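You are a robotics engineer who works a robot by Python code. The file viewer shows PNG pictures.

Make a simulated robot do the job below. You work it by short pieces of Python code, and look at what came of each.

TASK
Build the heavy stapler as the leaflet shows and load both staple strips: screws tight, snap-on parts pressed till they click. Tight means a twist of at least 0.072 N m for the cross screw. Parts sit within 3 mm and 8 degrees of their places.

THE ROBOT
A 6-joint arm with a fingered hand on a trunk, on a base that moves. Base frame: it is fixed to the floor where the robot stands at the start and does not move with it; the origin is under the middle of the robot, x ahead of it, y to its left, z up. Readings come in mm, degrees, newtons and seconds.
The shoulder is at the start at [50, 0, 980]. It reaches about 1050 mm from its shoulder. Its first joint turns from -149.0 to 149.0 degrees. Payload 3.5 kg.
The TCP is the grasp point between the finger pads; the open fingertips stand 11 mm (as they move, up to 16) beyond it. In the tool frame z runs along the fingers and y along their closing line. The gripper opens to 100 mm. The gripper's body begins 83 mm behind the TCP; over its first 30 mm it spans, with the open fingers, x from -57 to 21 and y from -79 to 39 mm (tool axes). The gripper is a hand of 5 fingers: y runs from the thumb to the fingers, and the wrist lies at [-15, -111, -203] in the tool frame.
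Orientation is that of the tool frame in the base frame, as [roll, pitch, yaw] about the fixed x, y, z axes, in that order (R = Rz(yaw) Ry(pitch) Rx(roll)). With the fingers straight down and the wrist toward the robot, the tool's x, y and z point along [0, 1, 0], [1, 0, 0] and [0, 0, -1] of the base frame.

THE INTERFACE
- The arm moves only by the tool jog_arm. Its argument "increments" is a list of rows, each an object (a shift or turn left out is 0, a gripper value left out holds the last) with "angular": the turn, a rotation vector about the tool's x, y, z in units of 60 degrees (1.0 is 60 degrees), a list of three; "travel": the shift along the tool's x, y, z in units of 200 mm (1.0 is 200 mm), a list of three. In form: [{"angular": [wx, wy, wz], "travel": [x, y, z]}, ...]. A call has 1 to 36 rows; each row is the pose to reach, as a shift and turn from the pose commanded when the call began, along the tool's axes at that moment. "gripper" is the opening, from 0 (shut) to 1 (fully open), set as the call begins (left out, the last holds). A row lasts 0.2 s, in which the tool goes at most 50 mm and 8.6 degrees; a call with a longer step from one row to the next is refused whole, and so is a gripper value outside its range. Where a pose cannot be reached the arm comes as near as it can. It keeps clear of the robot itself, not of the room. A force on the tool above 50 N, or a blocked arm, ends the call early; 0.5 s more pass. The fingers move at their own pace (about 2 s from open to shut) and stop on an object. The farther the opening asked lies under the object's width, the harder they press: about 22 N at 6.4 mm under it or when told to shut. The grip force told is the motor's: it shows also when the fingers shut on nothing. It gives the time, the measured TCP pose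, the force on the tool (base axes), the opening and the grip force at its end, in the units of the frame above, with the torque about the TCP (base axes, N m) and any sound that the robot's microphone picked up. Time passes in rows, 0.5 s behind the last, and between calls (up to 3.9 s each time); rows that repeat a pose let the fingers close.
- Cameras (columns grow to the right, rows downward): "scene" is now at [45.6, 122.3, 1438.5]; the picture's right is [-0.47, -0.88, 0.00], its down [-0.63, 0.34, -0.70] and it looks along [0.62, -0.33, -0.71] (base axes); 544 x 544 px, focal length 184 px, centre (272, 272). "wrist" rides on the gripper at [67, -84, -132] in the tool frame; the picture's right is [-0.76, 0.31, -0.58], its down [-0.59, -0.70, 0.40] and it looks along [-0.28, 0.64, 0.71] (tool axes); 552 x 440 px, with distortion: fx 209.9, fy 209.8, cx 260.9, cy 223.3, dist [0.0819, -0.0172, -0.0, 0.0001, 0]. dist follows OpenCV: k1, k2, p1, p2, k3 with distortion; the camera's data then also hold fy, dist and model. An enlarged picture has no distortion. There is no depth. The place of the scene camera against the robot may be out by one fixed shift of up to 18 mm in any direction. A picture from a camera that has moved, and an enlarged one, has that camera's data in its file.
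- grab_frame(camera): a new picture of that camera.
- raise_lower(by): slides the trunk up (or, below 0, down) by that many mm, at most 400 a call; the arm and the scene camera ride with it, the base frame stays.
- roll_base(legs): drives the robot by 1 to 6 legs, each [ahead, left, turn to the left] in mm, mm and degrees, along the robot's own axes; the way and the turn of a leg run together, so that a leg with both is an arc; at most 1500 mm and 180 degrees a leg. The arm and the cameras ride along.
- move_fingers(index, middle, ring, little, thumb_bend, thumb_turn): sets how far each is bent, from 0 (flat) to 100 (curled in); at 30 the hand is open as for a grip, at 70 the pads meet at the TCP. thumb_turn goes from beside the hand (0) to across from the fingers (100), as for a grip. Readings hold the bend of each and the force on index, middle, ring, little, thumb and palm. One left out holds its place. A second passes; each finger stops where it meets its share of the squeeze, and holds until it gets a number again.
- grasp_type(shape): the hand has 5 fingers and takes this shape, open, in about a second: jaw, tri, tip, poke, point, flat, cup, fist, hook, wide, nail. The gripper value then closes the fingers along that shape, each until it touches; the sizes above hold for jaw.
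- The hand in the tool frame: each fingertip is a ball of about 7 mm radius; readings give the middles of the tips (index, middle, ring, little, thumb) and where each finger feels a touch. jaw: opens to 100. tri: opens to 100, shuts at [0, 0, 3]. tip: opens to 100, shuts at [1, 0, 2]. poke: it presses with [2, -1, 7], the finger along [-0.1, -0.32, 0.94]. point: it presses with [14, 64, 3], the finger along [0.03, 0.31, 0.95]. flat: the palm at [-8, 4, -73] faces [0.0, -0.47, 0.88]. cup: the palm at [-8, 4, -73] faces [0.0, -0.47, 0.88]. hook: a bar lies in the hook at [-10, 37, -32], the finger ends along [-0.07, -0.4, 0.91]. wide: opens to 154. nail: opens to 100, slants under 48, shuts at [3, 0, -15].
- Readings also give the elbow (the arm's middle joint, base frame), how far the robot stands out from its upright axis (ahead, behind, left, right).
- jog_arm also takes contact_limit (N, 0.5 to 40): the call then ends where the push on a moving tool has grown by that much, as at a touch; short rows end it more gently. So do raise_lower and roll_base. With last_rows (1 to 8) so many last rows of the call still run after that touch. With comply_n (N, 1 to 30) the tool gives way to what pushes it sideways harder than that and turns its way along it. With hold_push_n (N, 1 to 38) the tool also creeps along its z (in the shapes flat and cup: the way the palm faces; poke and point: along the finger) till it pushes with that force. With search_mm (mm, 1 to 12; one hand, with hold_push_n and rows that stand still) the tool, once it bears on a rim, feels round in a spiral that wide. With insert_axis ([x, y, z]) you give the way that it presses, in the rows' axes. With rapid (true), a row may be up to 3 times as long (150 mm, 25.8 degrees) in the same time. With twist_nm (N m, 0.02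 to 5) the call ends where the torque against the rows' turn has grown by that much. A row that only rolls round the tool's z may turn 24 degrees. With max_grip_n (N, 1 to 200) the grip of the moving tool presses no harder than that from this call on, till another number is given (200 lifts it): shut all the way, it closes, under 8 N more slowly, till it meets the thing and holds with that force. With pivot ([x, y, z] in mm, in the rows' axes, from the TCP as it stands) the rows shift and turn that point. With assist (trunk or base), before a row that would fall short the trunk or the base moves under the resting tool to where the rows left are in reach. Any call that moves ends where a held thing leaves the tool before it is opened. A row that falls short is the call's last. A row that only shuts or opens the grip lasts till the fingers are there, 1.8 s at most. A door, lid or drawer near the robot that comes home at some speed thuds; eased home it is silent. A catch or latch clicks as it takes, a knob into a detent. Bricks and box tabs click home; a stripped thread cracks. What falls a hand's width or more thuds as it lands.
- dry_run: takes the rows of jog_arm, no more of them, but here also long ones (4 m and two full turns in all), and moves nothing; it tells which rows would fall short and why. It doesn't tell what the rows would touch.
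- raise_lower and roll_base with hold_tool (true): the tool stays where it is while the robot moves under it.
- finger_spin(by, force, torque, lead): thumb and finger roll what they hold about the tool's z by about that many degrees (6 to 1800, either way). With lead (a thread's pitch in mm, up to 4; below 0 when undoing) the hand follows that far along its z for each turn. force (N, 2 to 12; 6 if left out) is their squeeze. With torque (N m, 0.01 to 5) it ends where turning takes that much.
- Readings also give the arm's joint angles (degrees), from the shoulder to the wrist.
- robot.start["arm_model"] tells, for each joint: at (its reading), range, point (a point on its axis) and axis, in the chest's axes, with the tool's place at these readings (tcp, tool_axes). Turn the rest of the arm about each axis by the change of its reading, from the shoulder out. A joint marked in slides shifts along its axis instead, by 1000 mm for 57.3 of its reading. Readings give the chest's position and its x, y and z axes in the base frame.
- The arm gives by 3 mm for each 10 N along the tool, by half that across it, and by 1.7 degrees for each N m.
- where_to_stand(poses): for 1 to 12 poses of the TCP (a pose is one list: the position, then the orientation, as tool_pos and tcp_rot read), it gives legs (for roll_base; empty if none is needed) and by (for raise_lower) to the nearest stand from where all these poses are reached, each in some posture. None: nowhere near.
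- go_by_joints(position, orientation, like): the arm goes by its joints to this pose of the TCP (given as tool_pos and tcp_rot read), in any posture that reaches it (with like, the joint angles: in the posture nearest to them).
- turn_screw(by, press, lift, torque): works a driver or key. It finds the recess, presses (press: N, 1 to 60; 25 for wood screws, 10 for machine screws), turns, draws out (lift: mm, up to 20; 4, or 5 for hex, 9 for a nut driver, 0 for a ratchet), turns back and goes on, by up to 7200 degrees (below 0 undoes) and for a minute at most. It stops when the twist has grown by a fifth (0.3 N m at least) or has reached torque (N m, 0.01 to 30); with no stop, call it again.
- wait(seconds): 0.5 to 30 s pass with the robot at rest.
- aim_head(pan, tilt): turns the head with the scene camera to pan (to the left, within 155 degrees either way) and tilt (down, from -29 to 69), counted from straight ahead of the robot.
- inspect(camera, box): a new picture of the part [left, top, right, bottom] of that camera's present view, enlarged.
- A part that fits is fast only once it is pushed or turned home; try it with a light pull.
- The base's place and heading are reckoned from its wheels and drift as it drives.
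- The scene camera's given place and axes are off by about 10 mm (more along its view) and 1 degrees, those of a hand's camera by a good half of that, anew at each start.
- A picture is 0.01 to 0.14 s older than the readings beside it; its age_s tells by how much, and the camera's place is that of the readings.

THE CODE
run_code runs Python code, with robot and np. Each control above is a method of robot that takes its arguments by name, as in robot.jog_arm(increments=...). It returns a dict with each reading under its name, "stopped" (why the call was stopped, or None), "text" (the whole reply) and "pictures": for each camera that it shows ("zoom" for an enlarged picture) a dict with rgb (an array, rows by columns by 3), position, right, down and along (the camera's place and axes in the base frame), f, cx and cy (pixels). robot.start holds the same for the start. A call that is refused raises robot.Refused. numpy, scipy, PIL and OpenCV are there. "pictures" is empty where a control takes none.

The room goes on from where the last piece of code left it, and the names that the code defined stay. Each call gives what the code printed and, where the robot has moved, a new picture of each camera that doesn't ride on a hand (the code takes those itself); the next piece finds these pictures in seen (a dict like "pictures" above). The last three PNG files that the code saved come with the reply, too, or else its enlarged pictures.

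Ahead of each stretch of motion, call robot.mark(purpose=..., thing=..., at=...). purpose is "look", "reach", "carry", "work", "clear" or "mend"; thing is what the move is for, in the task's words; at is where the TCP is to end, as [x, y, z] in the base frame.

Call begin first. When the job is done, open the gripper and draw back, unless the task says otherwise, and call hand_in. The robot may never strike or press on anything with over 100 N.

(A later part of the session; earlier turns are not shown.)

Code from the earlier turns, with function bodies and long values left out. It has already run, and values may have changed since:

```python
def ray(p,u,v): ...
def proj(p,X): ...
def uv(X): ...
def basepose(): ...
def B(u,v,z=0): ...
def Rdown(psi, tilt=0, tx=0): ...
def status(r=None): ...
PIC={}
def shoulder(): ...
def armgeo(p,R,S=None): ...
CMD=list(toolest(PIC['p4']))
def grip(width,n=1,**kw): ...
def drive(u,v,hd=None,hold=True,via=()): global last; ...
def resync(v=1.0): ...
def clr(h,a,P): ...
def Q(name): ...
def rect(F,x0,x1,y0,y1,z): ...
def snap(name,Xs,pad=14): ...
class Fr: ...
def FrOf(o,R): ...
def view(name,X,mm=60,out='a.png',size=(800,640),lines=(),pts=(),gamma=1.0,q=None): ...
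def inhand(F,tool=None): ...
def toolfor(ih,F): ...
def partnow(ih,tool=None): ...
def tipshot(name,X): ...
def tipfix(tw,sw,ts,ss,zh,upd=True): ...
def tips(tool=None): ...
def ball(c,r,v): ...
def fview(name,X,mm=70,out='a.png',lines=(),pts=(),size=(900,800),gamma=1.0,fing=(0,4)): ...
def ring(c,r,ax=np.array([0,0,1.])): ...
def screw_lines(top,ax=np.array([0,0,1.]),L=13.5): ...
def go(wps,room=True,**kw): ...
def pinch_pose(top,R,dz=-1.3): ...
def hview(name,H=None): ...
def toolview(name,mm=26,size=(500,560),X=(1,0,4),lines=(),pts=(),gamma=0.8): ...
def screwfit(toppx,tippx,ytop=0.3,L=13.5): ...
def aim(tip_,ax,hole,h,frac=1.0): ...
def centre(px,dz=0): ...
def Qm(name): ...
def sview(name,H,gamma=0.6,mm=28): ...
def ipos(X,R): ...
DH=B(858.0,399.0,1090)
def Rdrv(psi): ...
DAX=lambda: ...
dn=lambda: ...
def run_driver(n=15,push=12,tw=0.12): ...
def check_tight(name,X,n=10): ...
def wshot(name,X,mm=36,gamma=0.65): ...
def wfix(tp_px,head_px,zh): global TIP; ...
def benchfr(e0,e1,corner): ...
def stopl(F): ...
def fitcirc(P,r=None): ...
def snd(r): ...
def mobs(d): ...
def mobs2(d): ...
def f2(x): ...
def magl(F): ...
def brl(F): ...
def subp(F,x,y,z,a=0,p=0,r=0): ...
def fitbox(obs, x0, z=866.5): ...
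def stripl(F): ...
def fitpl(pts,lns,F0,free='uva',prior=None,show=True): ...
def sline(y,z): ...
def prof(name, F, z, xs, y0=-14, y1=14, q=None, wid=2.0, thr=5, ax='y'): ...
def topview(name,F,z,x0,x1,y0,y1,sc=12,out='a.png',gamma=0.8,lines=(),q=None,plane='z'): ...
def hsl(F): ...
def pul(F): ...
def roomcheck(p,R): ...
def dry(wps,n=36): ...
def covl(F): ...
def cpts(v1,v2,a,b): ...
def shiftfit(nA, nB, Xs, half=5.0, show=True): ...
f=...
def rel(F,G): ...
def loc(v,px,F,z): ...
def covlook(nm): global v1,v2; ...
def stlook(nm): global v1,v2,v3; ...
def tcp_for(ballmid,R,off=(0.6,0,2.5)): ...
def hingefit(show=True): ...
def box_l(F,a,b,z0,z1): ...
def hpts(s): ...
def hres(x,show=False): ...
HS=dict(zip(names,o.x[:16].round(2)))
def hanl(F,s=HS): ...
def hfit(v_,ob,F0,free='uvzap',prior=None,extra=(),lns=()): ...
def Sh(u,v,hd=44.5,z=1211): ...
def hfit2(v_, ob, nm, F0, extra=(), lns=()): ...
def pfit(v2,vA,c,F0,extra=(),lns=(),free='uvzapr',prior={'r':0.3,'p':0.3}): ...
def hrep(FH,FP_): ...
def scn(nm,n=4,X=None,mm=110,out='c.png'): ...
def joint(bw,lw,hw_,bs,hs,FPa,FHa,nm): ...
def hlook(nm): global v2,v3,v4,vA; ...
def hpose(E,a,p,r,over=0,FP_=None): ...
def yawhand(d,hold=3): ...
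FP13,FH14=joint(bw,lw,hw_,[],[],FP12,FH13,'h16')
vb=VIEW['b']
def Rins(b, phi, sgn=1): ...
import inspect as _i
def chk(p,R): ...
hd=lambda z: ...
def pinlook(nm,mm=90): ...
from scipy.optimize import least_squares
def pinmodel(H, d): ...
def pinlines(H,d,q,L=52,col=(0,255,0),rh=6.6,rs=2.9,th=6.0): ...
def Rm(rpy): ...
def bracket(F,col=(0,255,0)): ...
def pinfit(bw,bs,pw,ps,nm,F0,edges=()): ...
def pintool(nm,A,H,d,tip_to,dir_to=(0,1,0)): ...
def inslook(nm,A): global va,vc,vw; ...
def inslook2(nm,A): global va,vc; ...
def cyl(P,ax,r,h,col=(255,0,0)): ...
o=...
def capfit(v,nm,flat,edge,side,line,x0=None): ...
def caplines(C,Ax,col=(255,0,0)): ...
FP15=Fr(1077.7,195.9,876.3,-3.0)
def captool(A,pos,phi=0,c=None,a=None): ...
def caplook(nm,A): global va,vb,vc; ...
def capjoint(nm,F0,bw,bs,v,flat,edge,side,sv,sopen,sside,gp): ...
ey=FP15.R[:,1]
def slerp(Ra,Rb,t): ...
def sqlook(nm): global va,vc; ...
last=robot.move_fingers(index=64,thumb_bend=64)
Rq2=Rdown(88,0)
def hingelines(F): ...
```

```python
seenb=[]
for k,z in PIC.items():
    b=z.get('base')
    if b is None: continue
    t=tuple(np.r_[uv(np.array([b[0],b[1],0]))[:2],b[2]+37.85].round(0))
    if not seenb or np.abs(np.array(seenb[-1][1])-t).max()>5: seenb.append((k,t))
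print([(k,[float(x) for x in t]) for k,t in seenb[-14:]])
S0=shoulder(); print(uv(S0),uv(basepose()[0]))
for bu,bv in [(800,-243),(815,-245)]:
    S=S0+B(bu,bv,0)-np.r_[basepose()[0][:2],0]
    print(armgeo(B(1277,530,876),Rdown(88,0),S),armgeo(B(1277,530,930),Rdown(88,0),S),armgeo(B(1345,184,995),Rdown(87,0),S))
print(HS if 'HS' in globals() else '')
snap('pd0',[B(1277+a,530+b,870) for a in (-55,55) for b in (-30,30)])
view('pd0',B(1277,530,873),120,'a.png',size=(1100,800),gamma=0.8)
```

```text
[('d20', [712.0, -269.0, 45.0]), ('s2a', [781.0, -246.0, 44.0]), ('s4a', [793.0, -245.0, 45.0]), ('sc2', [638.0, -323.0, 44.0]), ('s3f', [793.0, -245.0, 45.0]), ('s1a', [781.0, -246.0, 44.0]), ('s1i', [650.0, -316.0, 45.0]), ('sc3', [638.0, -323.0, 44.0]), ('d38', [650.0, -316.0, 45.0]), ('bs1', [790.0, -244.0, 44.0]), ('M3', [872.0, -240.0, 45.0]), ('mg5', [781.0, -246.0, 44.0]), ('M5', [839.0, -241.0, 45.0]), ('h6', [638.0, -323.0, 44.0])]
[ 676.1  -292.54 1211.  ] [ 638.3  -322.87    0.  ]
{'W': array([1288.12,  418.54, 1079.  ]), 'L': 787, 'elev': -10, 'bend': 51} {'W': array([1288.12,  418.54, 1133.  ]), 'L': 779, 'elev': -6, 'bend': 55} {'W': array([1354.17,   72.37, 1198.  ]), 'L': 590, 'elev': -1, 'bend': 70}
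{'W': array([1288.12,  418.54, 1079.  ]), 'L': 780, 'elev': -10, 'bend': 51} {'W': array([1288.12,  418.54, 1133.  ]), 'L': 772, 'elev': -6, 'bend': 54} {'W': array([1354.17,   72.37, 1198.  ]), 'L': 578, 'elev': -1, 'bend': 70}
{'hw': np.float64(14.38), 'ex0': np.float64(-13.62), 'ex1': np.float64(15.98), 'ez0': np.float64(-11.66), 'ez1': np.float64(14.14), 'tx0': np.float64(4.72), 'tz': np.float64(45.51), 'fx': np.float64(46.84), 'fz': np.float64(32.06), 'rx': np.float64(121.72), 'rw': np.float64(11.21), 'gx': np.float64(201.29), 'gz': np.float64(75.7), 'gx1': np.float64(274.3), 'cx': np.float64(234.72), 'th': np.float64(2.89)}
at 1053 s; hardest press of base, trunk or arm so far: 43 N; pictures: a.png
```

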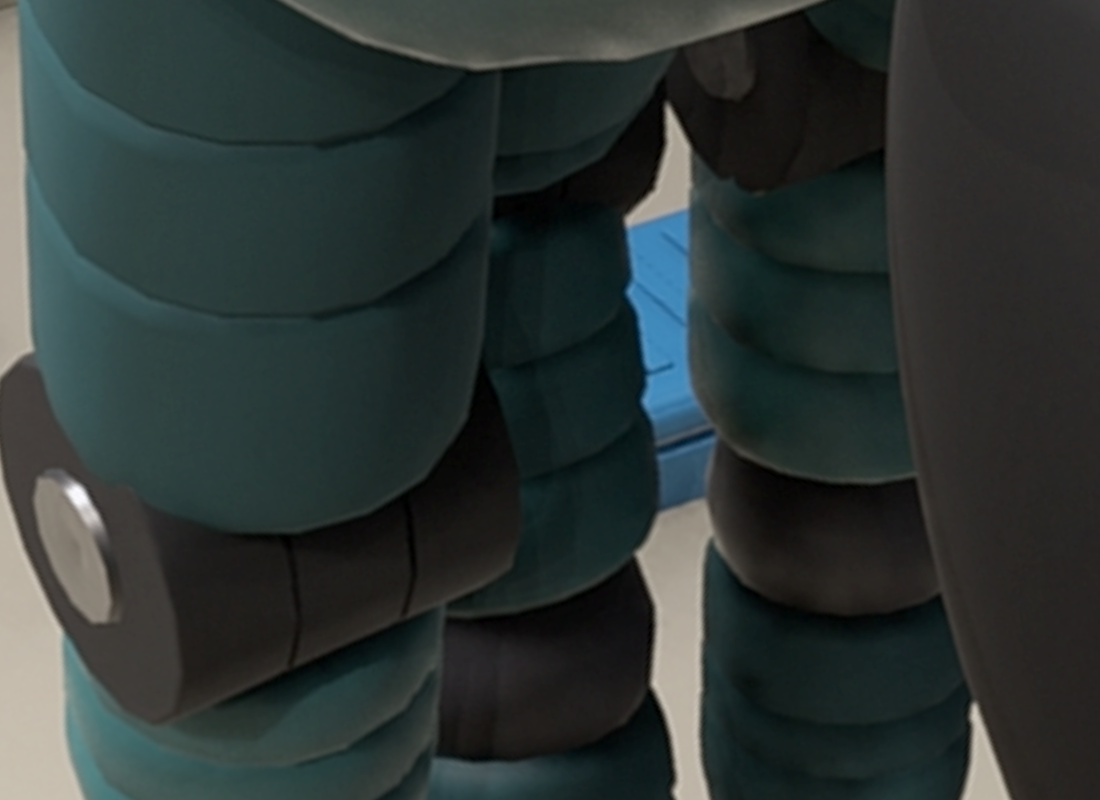

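```python
robot.mark(purpose='reach',thing='blue grip pad',at=[float(x) for x in B(1277,530,877)])
drive(805,-245,44.5,hold=False)
Rg=Rdown(88,0)
go([(B(1280,500,965),Rg),(B(1280,526,935),Rg)],step=35,gripper=0.56,hold=1,blend=25); print(last['fingertips'])
snap('pd1',[B(1277+a,530+b,870) for a in (-60,60) for b in (-35,35)])
va=view('pd1',B(1277,530,873),115,'a.png',size=(1300,1000),gamma=0.8)
vc=scn('pd1s',X=B(1277,530,873),mm=160)
```

```text
t 1055.0 uv [1302.97  374.1   999.4 ] psi 87.9 zaxis [  0.1  -0.2 -57.3] F [0.08 0.06 0.  ] T [  0.   0. -10.] w 77.2 gf 0.1 ff [0.0, 0.0, 0.0, 0.0, 0.0, 0.0] J [-0.8, 89.3, 0.0, 11.1, 27.0, -63.2, -49.3] stop None {}
   base [ 807.32 -253.71] 44.8
t 1057.4 uv [1280.46  526.44  935.6 ] psi 87.9 zaxis [ -0.   -0.  -57.3] F [-0.31  0.39  0.2 ] T [  0.   0. -10.] w 55.5 gf 0.0 ff [0.0, 0.1, 0.0, 0.1, 0.0, 0.0] J [-9.9, 84.7, 0.0, 17.1, 24.0, -55.0, -42.1] stop None {}
   cmd [1280.93  526.3   935.39] meas-cmd [1.55 0.51 0.65] [ 0.    0.01 -0.05]
[[6.3, 34.7, 4.1], [-10.8, 35.0, 3.8], [-27.4, 35.5, 0.6], [-42.6, 37.3, -12.4], [0.3, -34.9, 3.0]]
at 1057 s; hardest press of base, trunk or arm so far: 43 N; pictures: scene, a.png, c.png
```

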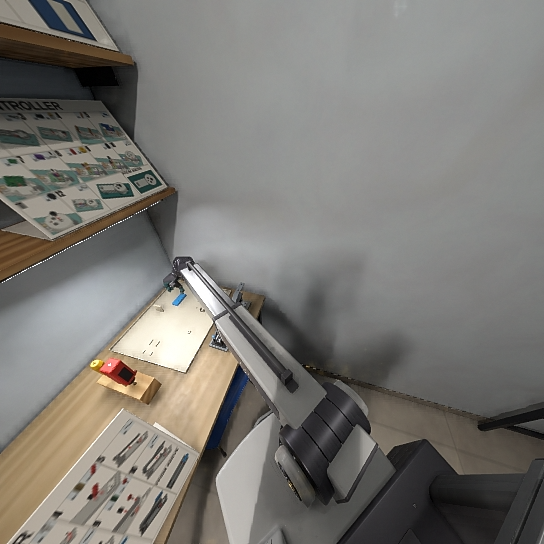

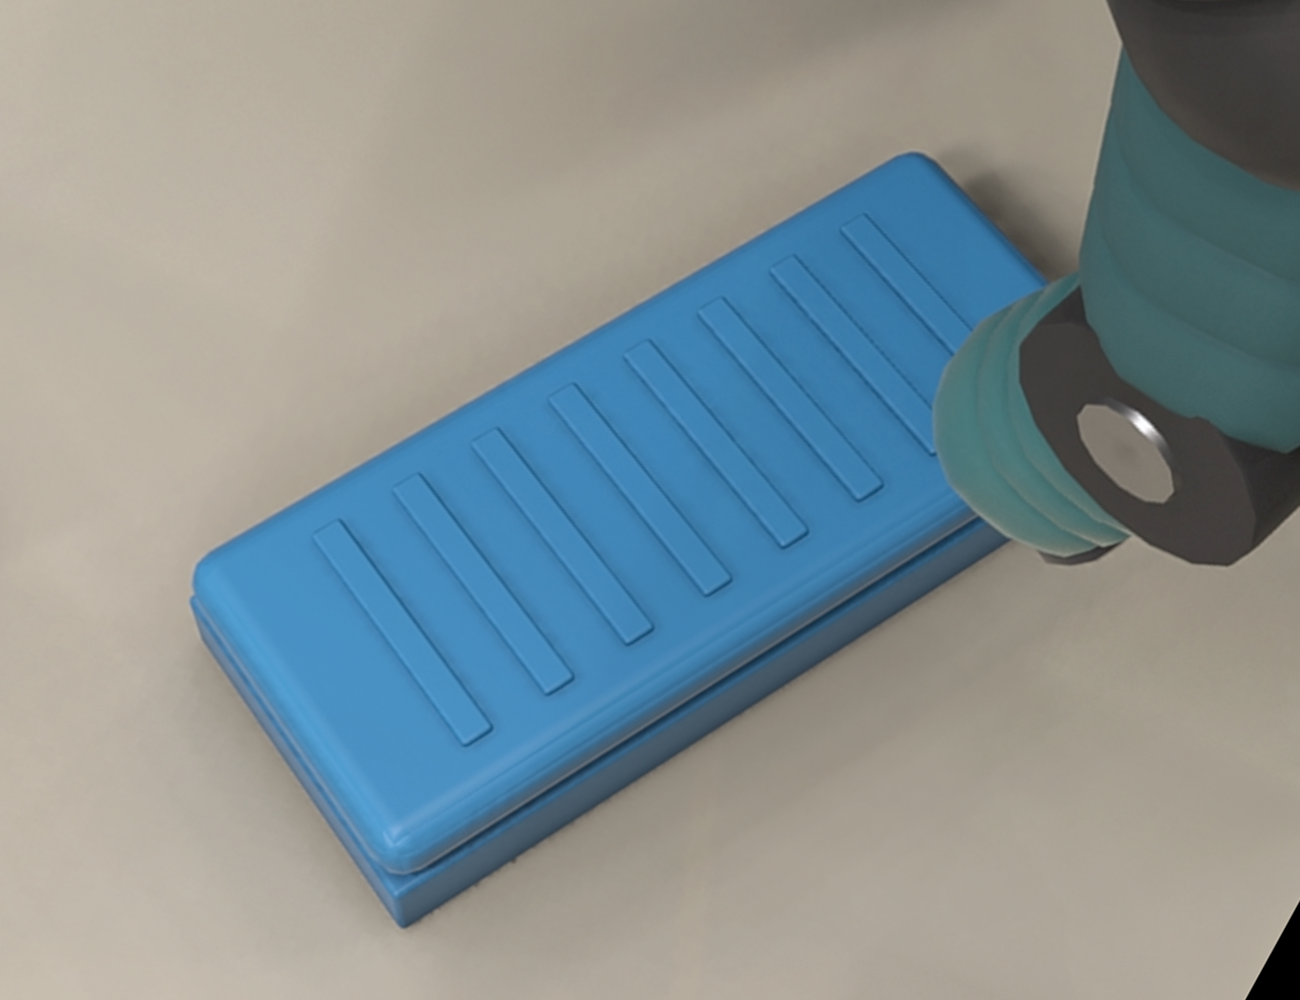

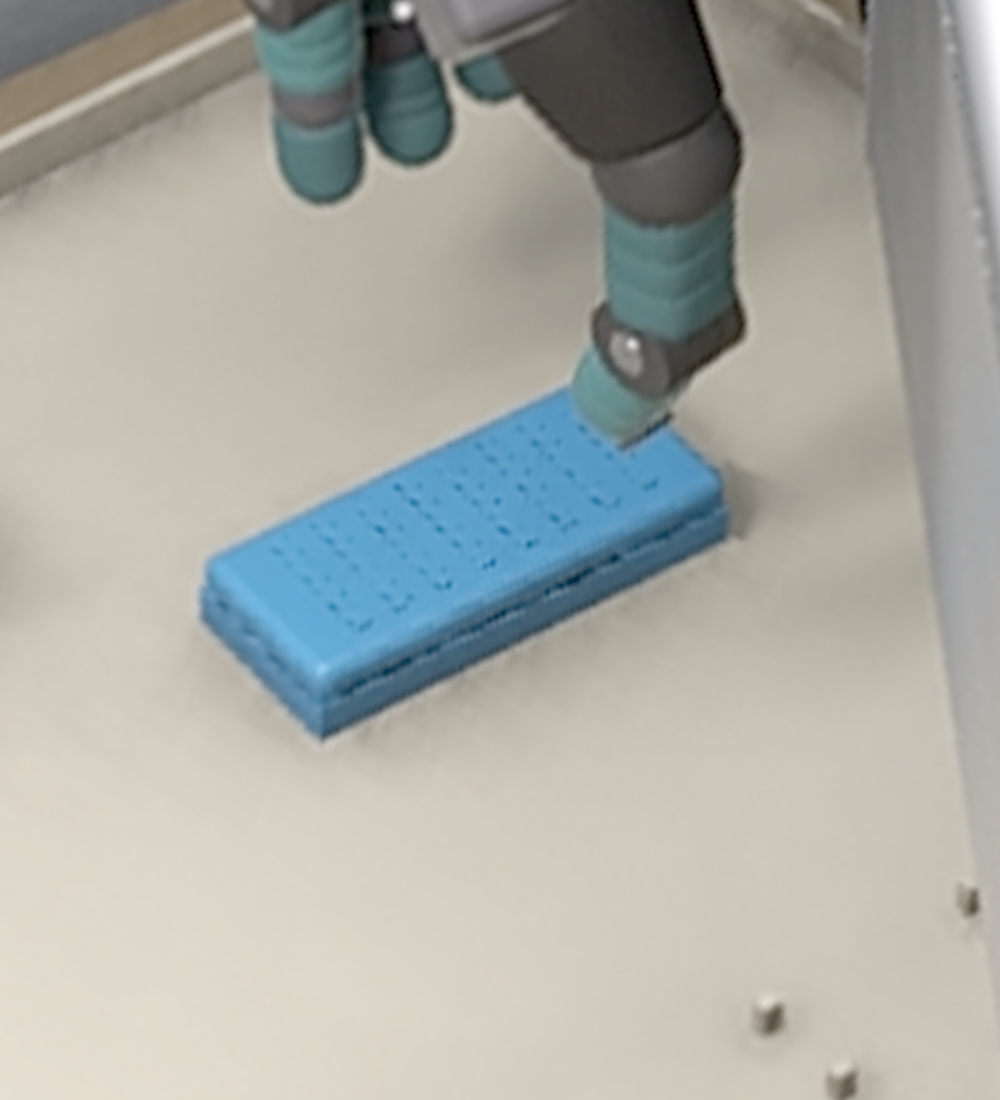

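```python
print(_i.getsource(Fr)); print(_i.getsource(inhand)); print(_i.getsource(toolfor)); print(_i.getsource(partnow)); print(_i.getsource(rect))
farL=[(312,535),(392,487),(471,441),(548,395),(623,351),(697,308),(769,266),(841,225)]
nearL=[(465,743),(547,692),(627,642),(705,594),(783,546),(858,499),(932,453)]
nearR=[(492,727),(573,677),(652,627),(731,579),(807,532),(882,486)]
def f(x):
    F=Fr(x[0],x[1],865.2,x[2]); L,W,h1,H,pt,rw,rl=x[3:]; r=[]
    e=lambda X,px:list((proj(va,X)[0]-px)/11.3)
    for i,px in enumerate(farL): r+=e(F((i-3.5)*pt-rw/2,rl/2,H),px)
    for i,px in enumerate(nearL): r+=e(F((i-3.5)*pt-rw/2,-rl/2,H),px)
    for i,px in enumerate(nearR): r+=e(F((i-3.5)*pt+rw/2,-rl/2,H),px)
    r+=e(F(-L/2,-W/2,0),(402,929))+e(F(-L/2,-W/2,h1),(396,892))+e(F(-L/2,W/2,h1),(188,600))
    a_,b_=F(0,-W/2,0),F(30,-W/2,0); o_,d_=ray(va,1015,543); n=np.cross(d_,b_-a_); r.append((a_-o_)@n/np.linalg.norm(n))
    return np.array(r)
o=least_squares(f,[1277,530,-2,79,32,6,13,8,3,23]); print(o.x.round(2),np.abs(o.fun).max().round(2))
FD=Fr(o.x[0],o.x[1],865.2,o.x[2]); DL,DW,Dh1,DH,Dpt,Drw,Drl=o.x[3:]
def padlines(F,col=(255,0,0)):
    L=[(rect(F,-DL/2,DL/2,-DW/2,DW/2,z)[0] if isinstance(rect(F,0,1,0,1,0),tuple) else rect(F,-DL/2,DL/2,-DW/2,DW/2,z),col) for z in (0,Dh1,DH-0.4)]
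    for i in range(8):
        r_=rect(F,(i-3.5)*Dpt-Drw/2,(i-3.5)*Dpt+Drw/2,-Drl/2,Drl/2,DH); L.append((r_[0] if isinstance(r_,tuple) else r_,col))
    return L
view('pd1',B(1277,530,873),115,'a.png',size=(1300,1000),gamma=0.8,lines=padlines(FD))
```

```text
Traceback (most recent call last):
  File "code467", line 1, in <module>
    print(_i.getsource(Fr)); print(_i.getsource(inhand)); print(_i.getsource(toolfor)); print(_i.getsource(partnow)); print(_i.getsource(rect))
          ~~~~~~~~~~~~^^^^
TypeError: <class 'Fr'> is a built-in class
at 1057 s; hardest press of base, trunk or arm so far: 43 N; pictures: none, as the robot has not moved
```

```python
farL=[(312,535),(392,487),(471,441),(548,395),(623,351),(697,308),(769,266),(841,225)]
nearL=[(465,743),(547,692),(627,642),(705,594),(783,546),(858,499),(932,453)]
nearR=[(492,727),(573,677),(652,627),(731,579),(807,532),(882,486)]
def f(x):
    F=Fr(x[0],x[1],865.2,x[2]); L,W,h1,H,pt,rw,rl=x[3:]; r=[]
    e=lambda X,px:list((proj(va,X)[0]-px)/11.3)
    for i,px in enumerate(farL): r+=e(F((i-3.5)*pt-rw/2,rl/2,H),px)
    for i,px in enumerate(nearL): r+=e(F((i-3.5)*pt-rw/2,-rl/2,H),px)
    for i,px in enumerate(nearR): r+=e(F((i-3.5)*pt+rw/2,-rl/2,H),px)
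    r+=e(F(-L/2,-W/2,0),(402,929))+e(F(-L/2,-W/2,h1),(396,892))+e(F(-L/2,W/2,h1),(188,600))
    a_,b_=F(0,-W/2,0),F(30,-W/2,0); o_,d_=ray(va,1015,543); n=np.cross(d_,b_-a_); r.append((a_-o_)@n/np.linalg.norm(n))
    return np.array(r)
o=least_squares(f,[1277,530,-2,79,32,6,13,8,3,23]); print(o.x.round(2),np.abs(o.fun).max().round(2))
FD=Fr(o.x[0],o.x[1],865.2,o.x[2]); DL,DW,Dh1,DH,Dpt,Drw,Drl=o.x[3:]
def rc(F,x0,x1,y0,y1,z): return [F(x0,y0,z),F(x1,y0,z),F(x1,y1,z),F(x0,y1,z),F(x0,y0,z)]
def padlines(F,col=(255,0,0)):
    L=[(rc(F,-DL/2,DL/2,-DW/2,DW/2,z),col) for z in (0,Dh1,DH-0.4)]
    for i in range(8): L.append((rc(F,(i-3.5)*Dpt-Drw/2,(i-3.5)*Dpt+Drw/2,-Drl/2,Drl/2,DH),col))
    return L
view('pd1',B(1277,530,873),115,'a.png',size=(1300,1000),gamma=0.8,lines=padlines(FD))
```

```text
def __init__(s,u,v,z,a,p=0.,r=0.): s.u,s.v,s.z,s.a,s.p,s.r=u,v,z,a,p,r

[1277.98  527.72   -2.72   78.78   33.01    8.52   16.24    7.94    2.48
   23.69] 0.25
at 1057 s; hardest press of base, trunk or arm so far: 43 N; pictures: a.png
```

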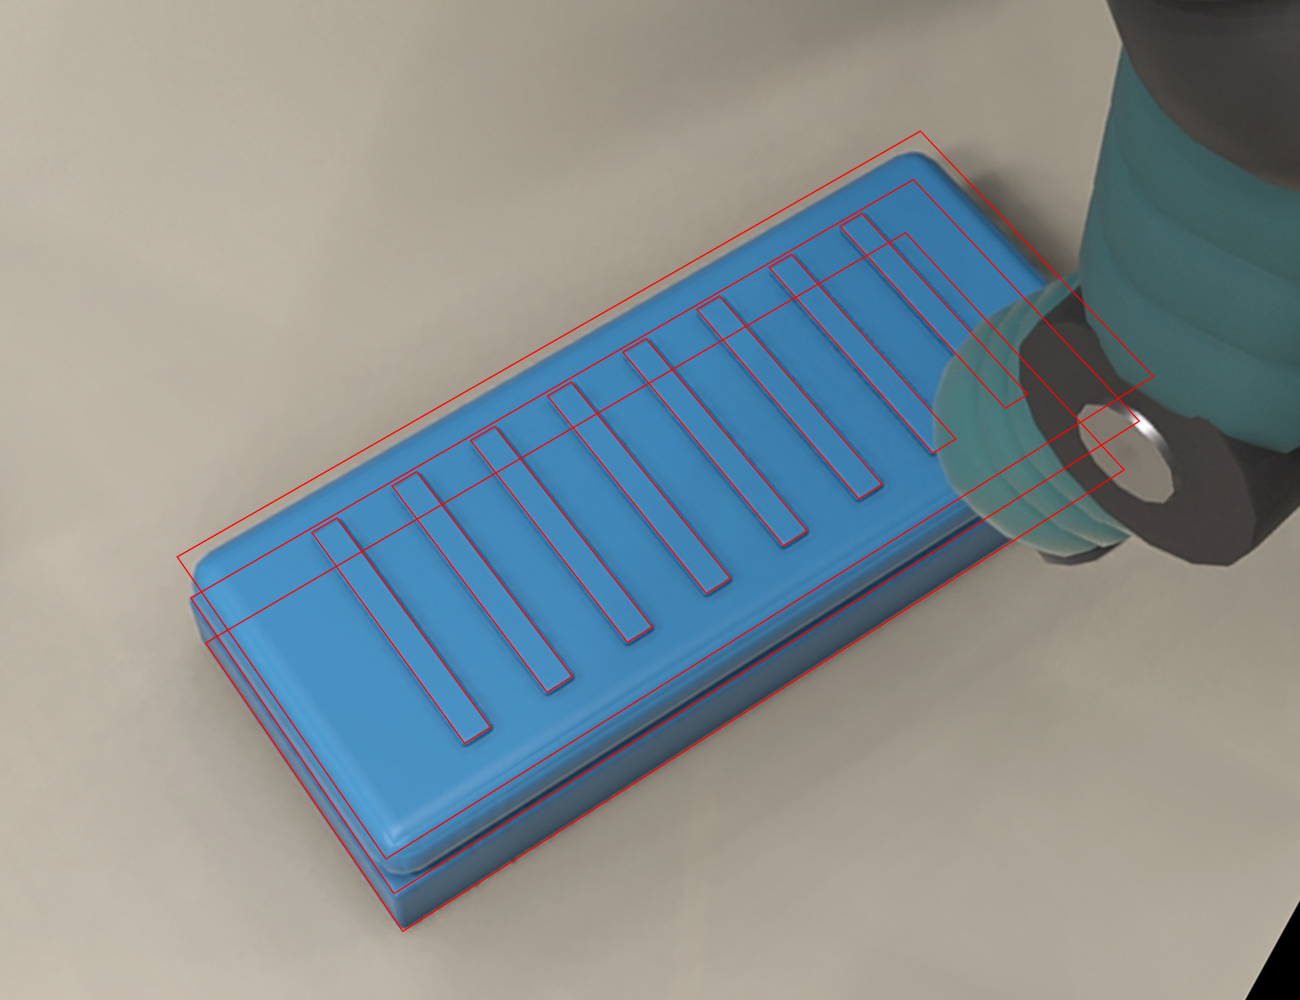

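```python
Rg=Rdown(FD.a+90,0); pg=tcp_for(FD(0,0,11.3),Rg,(-3,0,3.4)); print(armgeo(pg,Rg))
go([(pg+np.array([0,0,20.]),Rg)],step=18,gripper=0.48,quiet=True)
go([(pg,Rg)],step=6,hold=1,contact_limit=3.0); print(last['fingertips'],last.get('touch'))
snap('pd2',[B(1277+a,530+b,870) for a in (-60,60) for b in (-35,35)])
va=fview('pd2',FD(-5,0,10),105,'a.png',size=(1300,1000),gamma=0.8,lines=padlines(FD),fing=(0,1,2,4))
```

```text
{'W': array([1284.69,  416.27, 1082.9 ]), 'L': 781, 'elev': -9, 'bend': 51}
t 1060.2 uv [1274.7   527.66  878.4 ] psi 87.4 zaxis [ -0.   -0.1 -57.3] F [-0.19  0.74  0.1 ] T [19. 40. 20.] w 48.2 gf 0.2 ff [0.0, 0.0, 0.0, 0.0, 0.0, 0.0] J [-10.4, 80.5, 0.0, 17.3, 24.7, -50.9, -43.1] stop None {}
   cmd [1274.97  527.82  879.55] meas-cmd [-0.02 -0.15 -1.2 ] [-0.1   0.06  0.14]
[[6.2, 32.2, 3.5], [-10.6, 30.8, 4.6], [-27.0, 32.6, -0.5], [-44.0, 35.0, -12.3], [0.9, -31.7, 3.0]] None
at 1060 s; hardest press of base, trunk or arm so far: 43 N; pictures: scene, a.png
```

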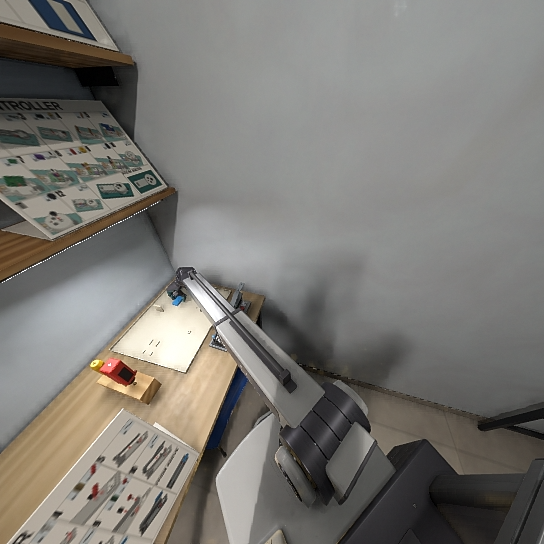

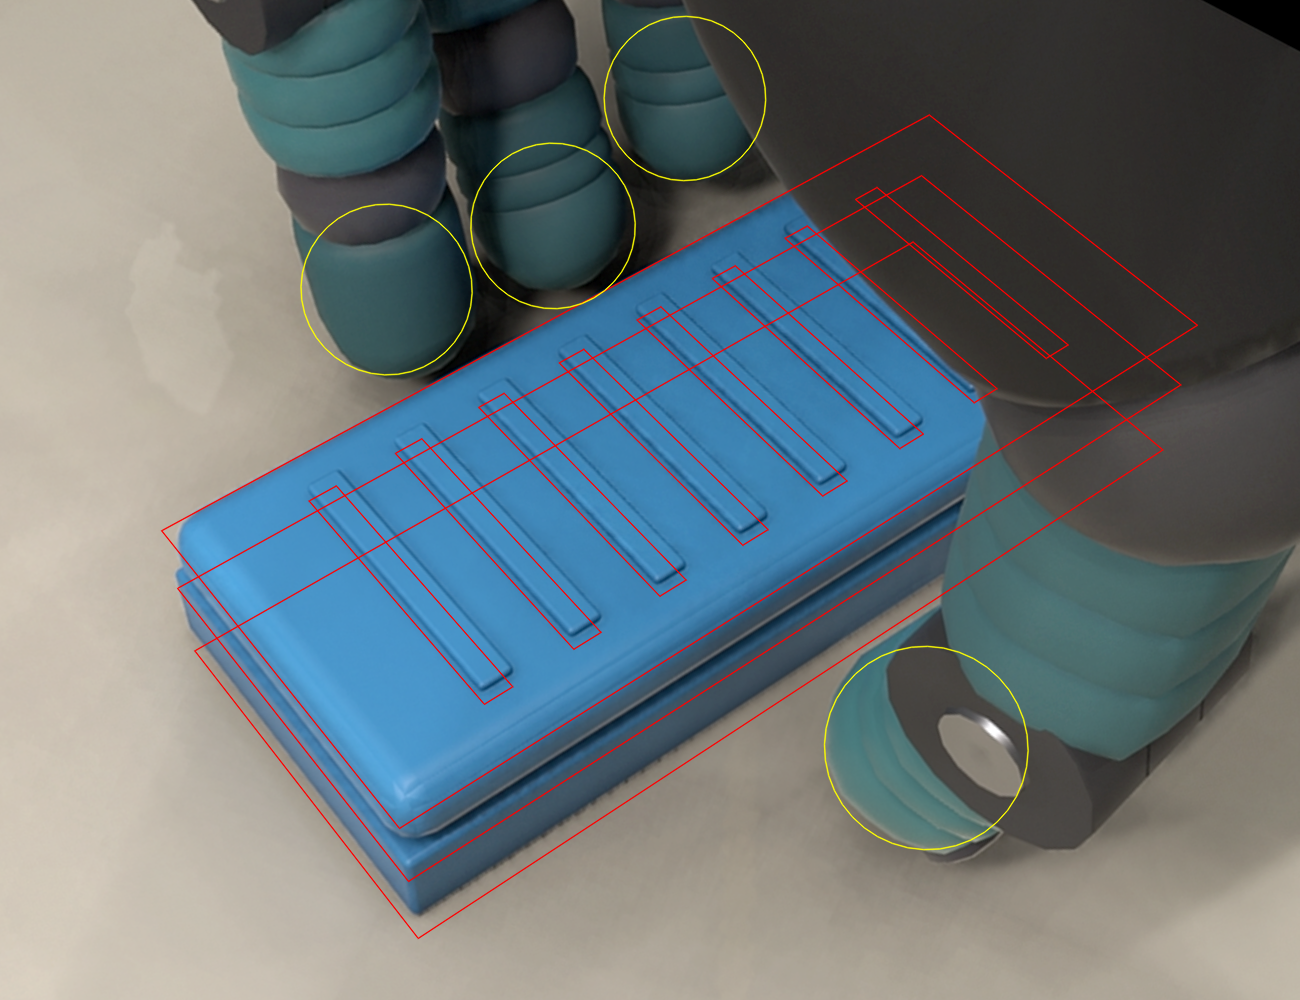

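```python
grip(0,n=4,max_grip_n=15); status(); print(last['fingertips'],last.get('touch'))
snap('pd3',[B(1277+a,530+b,870) for a in (-60,60) for b in (-35,35)])
va=fview('pd3',FD(-8,0,10),95,'a.png',size=(1300,1000),gamma=0.8,fing=())
```

```text
t 1061.8 uv [1274.78  527.72  878.4 ] psi 87.4 zaxis [ -0.   -0.1 -57.3] F [0.51 0.65 0.9 ] T [ 25. -32.   0.] w 27.6 gf 15.1 ff [8.7, 2.9, 2.2, 0.0, 13.7, 0.0] J [-10.4, 80.5, 0.0, 17.3, 24.7, -50.9, -43.1] stop None {}
[[6.0, 19.8, 3.4], [-11.3, 19.5, 2.6], [-27.9, 19.5, 1.5], [-43.4, 15.6, -10.6], [0.7, -24.5, 3.0]] [[6.3, 14.8, 4.5], [-11.6, 14.8, 2.9], [-28.2, 13.9, 1.0], None, [1.2, -19.4, 3.3]]
at 1062 s; hardest press of base, trunk or arm so far: 43 N; pictures: scene, a.png
```

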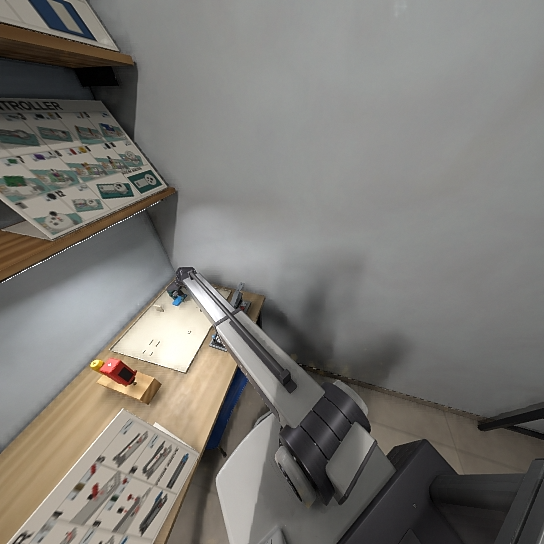

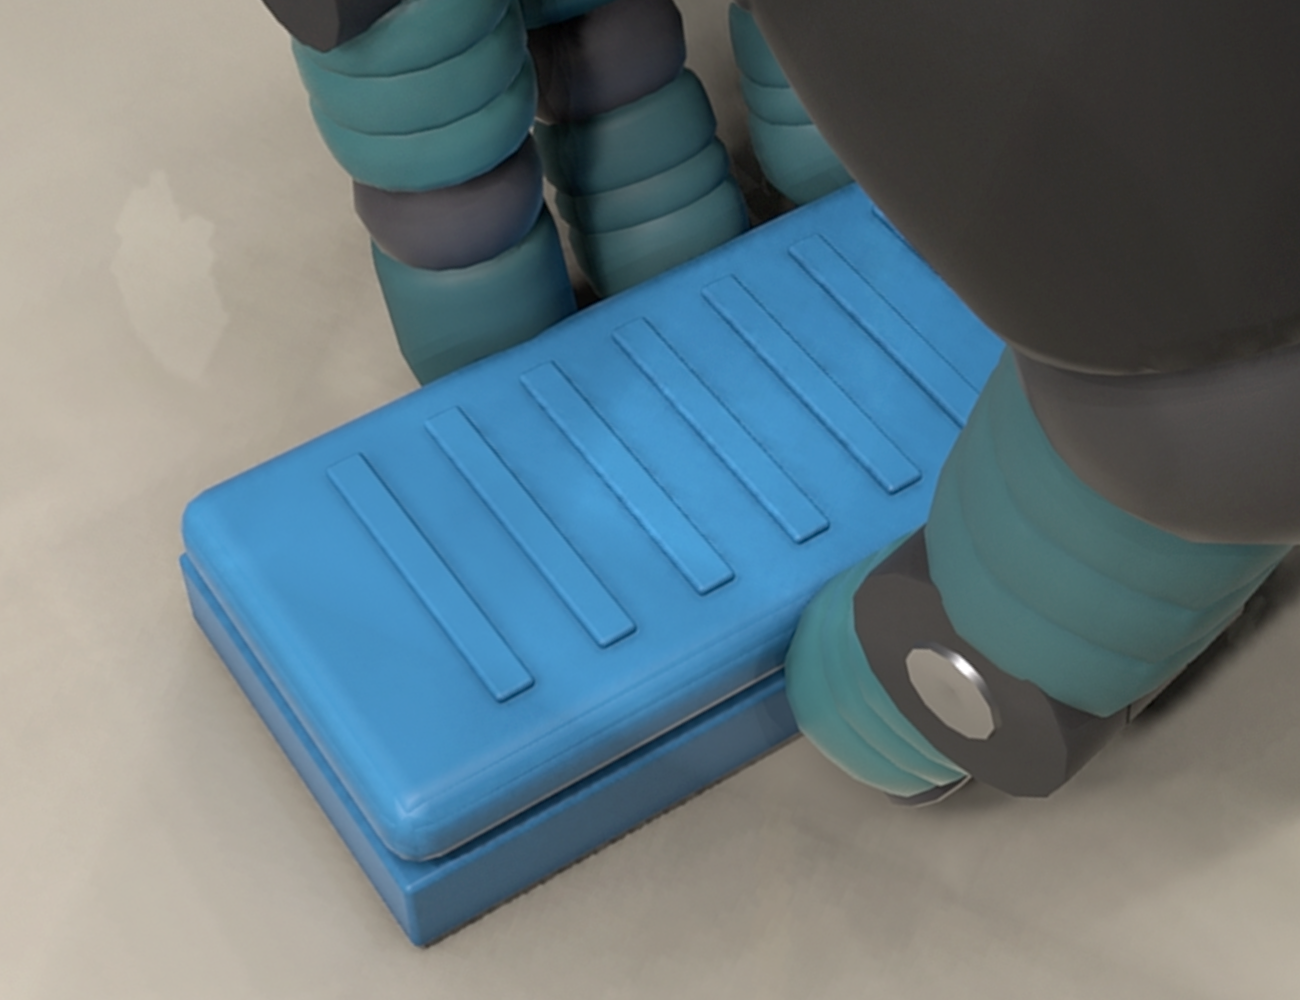

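```python
v1_=view('pd1',B(1277,530,873),115,None,size=(1300,1000)); v2_=view('pd2',FD(-5,0,10),105,None,size=(1300,1000)); v3_=va
O1=dict(farL=farL,nearL=nearL,c=[(402,929),(396,892),(188,600),None],e=(1015,543))
O2=dict(farL=[(309,487),(395,438),(478,393),(559,348),(636,305),(711,265),(784,229)],nearL=[(483,689),(573,635),(659,582),(743,531),(822,483),(899,436)],c=[(417,915),(408,864),(176,573),(187,625)],e=(942,580))
O3=dict(farL=[(327,468),(425,420),(520,375),(611,330),(701,288),(788,246)],nearL=[(501,701),(604,645),(703,592),(799,541),(892,492)],c=[(422,948),(411,889),(178,558),(190,612)],e=(800,735))
def padres(F,v_,O,dims):
    L,W,h1,H,pt,rl=dims; r=[]; e=lambda X,px:list((proj(v_,X)[0]-px)*np.linalg.norm(X-v_['position'])/v_['f'])
    for i,px in enumerate(O.get('farL',[])):
        if px: r+=e(F((i-3.5)*pt-1.24,rl/2,H),px)
    for i,px in enumerate(O.get('nearL',[])):
        if px: r+=e(F((i-3.5)*pt-1.24,-rl/2,H),px)
    for P,px in zip([(-L/2,-W/2,0),(-L/2,-W/2,h1),(-L/2,W/2,h1),(-L/2,W/2,0)],O['c']):
        if px: r+=e(F(*P),px)
    if O.get('e'):
        a_,b_=F(0,-W/2,0),F(30,-W/2,0); o_,d_=ray(v_,*O['e']); n=np.cross(d_,b_-a_); r.append((a_-o_)@n/np.linalg.norm(n))
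    return r
def f(x):
    dims=x[:6]; F1=Fr(*x[6:12]); F2=Fr(*x[12:18]); F3=Fr(*x[18:24]); p_,R_=PIC['pd3']['tool']
    r=padres(F1,v1_,O1,dims)+padres(F2,v2_,O2,dims)+padres(F3,v3_,O3,dims)
    r+=[0.15*(F1.z-865.2),0.1*(F2.z-866),0.3*F1.p,0.3*F1.r,0.3*F2.p,0.3*F2.r,0.1*F3.p,0.1*F3.r,0.2*(F3.z-F2.z),0.3*F3.inv(p_+R_@np.array([0,-2.3,3]))[1]]
    return np.array(r)
o=least_squares(f,[78.8,33,7.5,15.5,7.94,23.7]+[FD.u,FD.v,FD.z,FD.a,0,0]*3); print(o.x[:6].round(2),o.x[6:].reshape(3,6).round(2),np.abs(o.fun).max().round(2))
PDIM=o.x[:6].copy(); DL,DW,Dh1,DH,Dpt,Drl=PDIM; FD3=Fr(*o.x[18:24]); IHd=inhand(FD3,PIC['pd3']['tool']); print(IHd[0].round(1),IHd[1].round(3))
print(FH14); hrep(FH14,FP13)
```

```text
[78.82 33.49  7.32 15.13  7.95 23.74] [[1278.02  527.67  866.24   -2.81   -0.1    -0.36]
 [1278.52  528.6   866.7    -2.76    0.42    0.13]
 [1278.35  525.66  866.93   -5.38    0.44   -0.49]] 0.35
[-3.5 -2.  12.6] [[-1.   -0.05 -0.01]
 [-0.05  1.    0.01]
 [ 0.01  0.01 -1.  ]]
Fr(1107.58,194.49,909.73,-2.25,p=-0.73,r=0.27)
  handle x 0 [29.87 -0.12 33.51]
  handle x 127 [156.85   1.54  34.81]
  handle x 170 [199.85   2.11  35.25]
  handle x 222 [251.84   2.79  35.78]
  ear bottoms [ 16.58 -14.59  21.55] [ 46.18 -14.2   21.85]
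at 1062 s; hardest press of base, trunk or arm so far: 43 N; pictures: none, as the robot has not moved
```

```python
def padtool(FH,x,y,z): return toolfor(IHd,FrOf(FH(x,y,z),FH.R))
pt_,Rt_=padtool(FH14,239.3,0,75.7); print(armgeo(pt_,Rt_),roomcheck(pt_,Rt_))
robot.mark(purpose='carry',thing='blue grip pad',at=[float(x) for x in pt_])
p1,R1=padtool(FH14,239.3,38,75.7+32)
go([(CMD[0]+np.array([0,0,40.]),CMD[1].copy()),(B(1318,370,1030),R1),(p1,R1)],step=32,blend=50,hold=1); print(last['fingertips'],last.get('touch'))
def padlook(nm,FH):
    global va,vb,vc
    Fn=partnow(IHd)
    snap(nm,[FH(a,b,c) for a in (150,290) for b in (-25,25) for c in (0,85)]+[Fn(a,b,c) for a in (-45,30) for b in (-20,20) for c in (0,15)]+[FP15(295,-48,0),FP15(180,-48,0)],pad=4)
    va=view(nm,FH(232,0,76),110,'a.png',size=(1300,1000),gamma=0.8)
    vb=view(nm,Fn(-8,0,10),95,'b.png',size=(1300,1000),gamma=0.8,lines=padlines(Fn))
    scn(nm+'s',X=FH(235,0,76),mm=125,n=6,out=None)
    vc=view(nm+'s',FH(235,0,70),150,'c.png',size=(1200,1100),gamma=0.8)
padlook('pd4',FH14)
```

```text
{'W': array([1353.65,   73.27, 1202.97]), 'L': 587, 'elev': -1, 'bend': 71} []
t 1065.6 uv [1342.44  224.06 1032.7 ] psi 90.4 zaxis [  1.3   0.8 -57.3] F [ 0.15  0.62 -0.6 ] T [ 22.   4. -10.] w 27.0 gf 14.9 ff [8.4, 3.1, 3.2, 0.1, 14.6, 0.0] J [12.1, 92.2, 0.0, 7.4, 32.6, -72.1, -63.0] stop None {}
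   cmd [1343.05  224.39 1033.13] meas-cmd [ 0.07 -0.11 -0.28] [ 0.16 -0.   -0.05]
[[5.7, 18.9, 3.8], [-11.3, 19.5, 2.6], [-27.6, 20.1, 0.9], [-43.4, 15.6, -10.6], [-0.7, -23.9, 2.7]] [[5.5, 14.8, 4.3], [-11.6, 15.3, 3.0], [-27.3, 15.0, 1.3], None, [-0.3, -18.3, 2.8]]
at 1066 s; hardest press of base, trunk or arm so far: 43 N; pictures: scene, a.png, b.png, c.png
```

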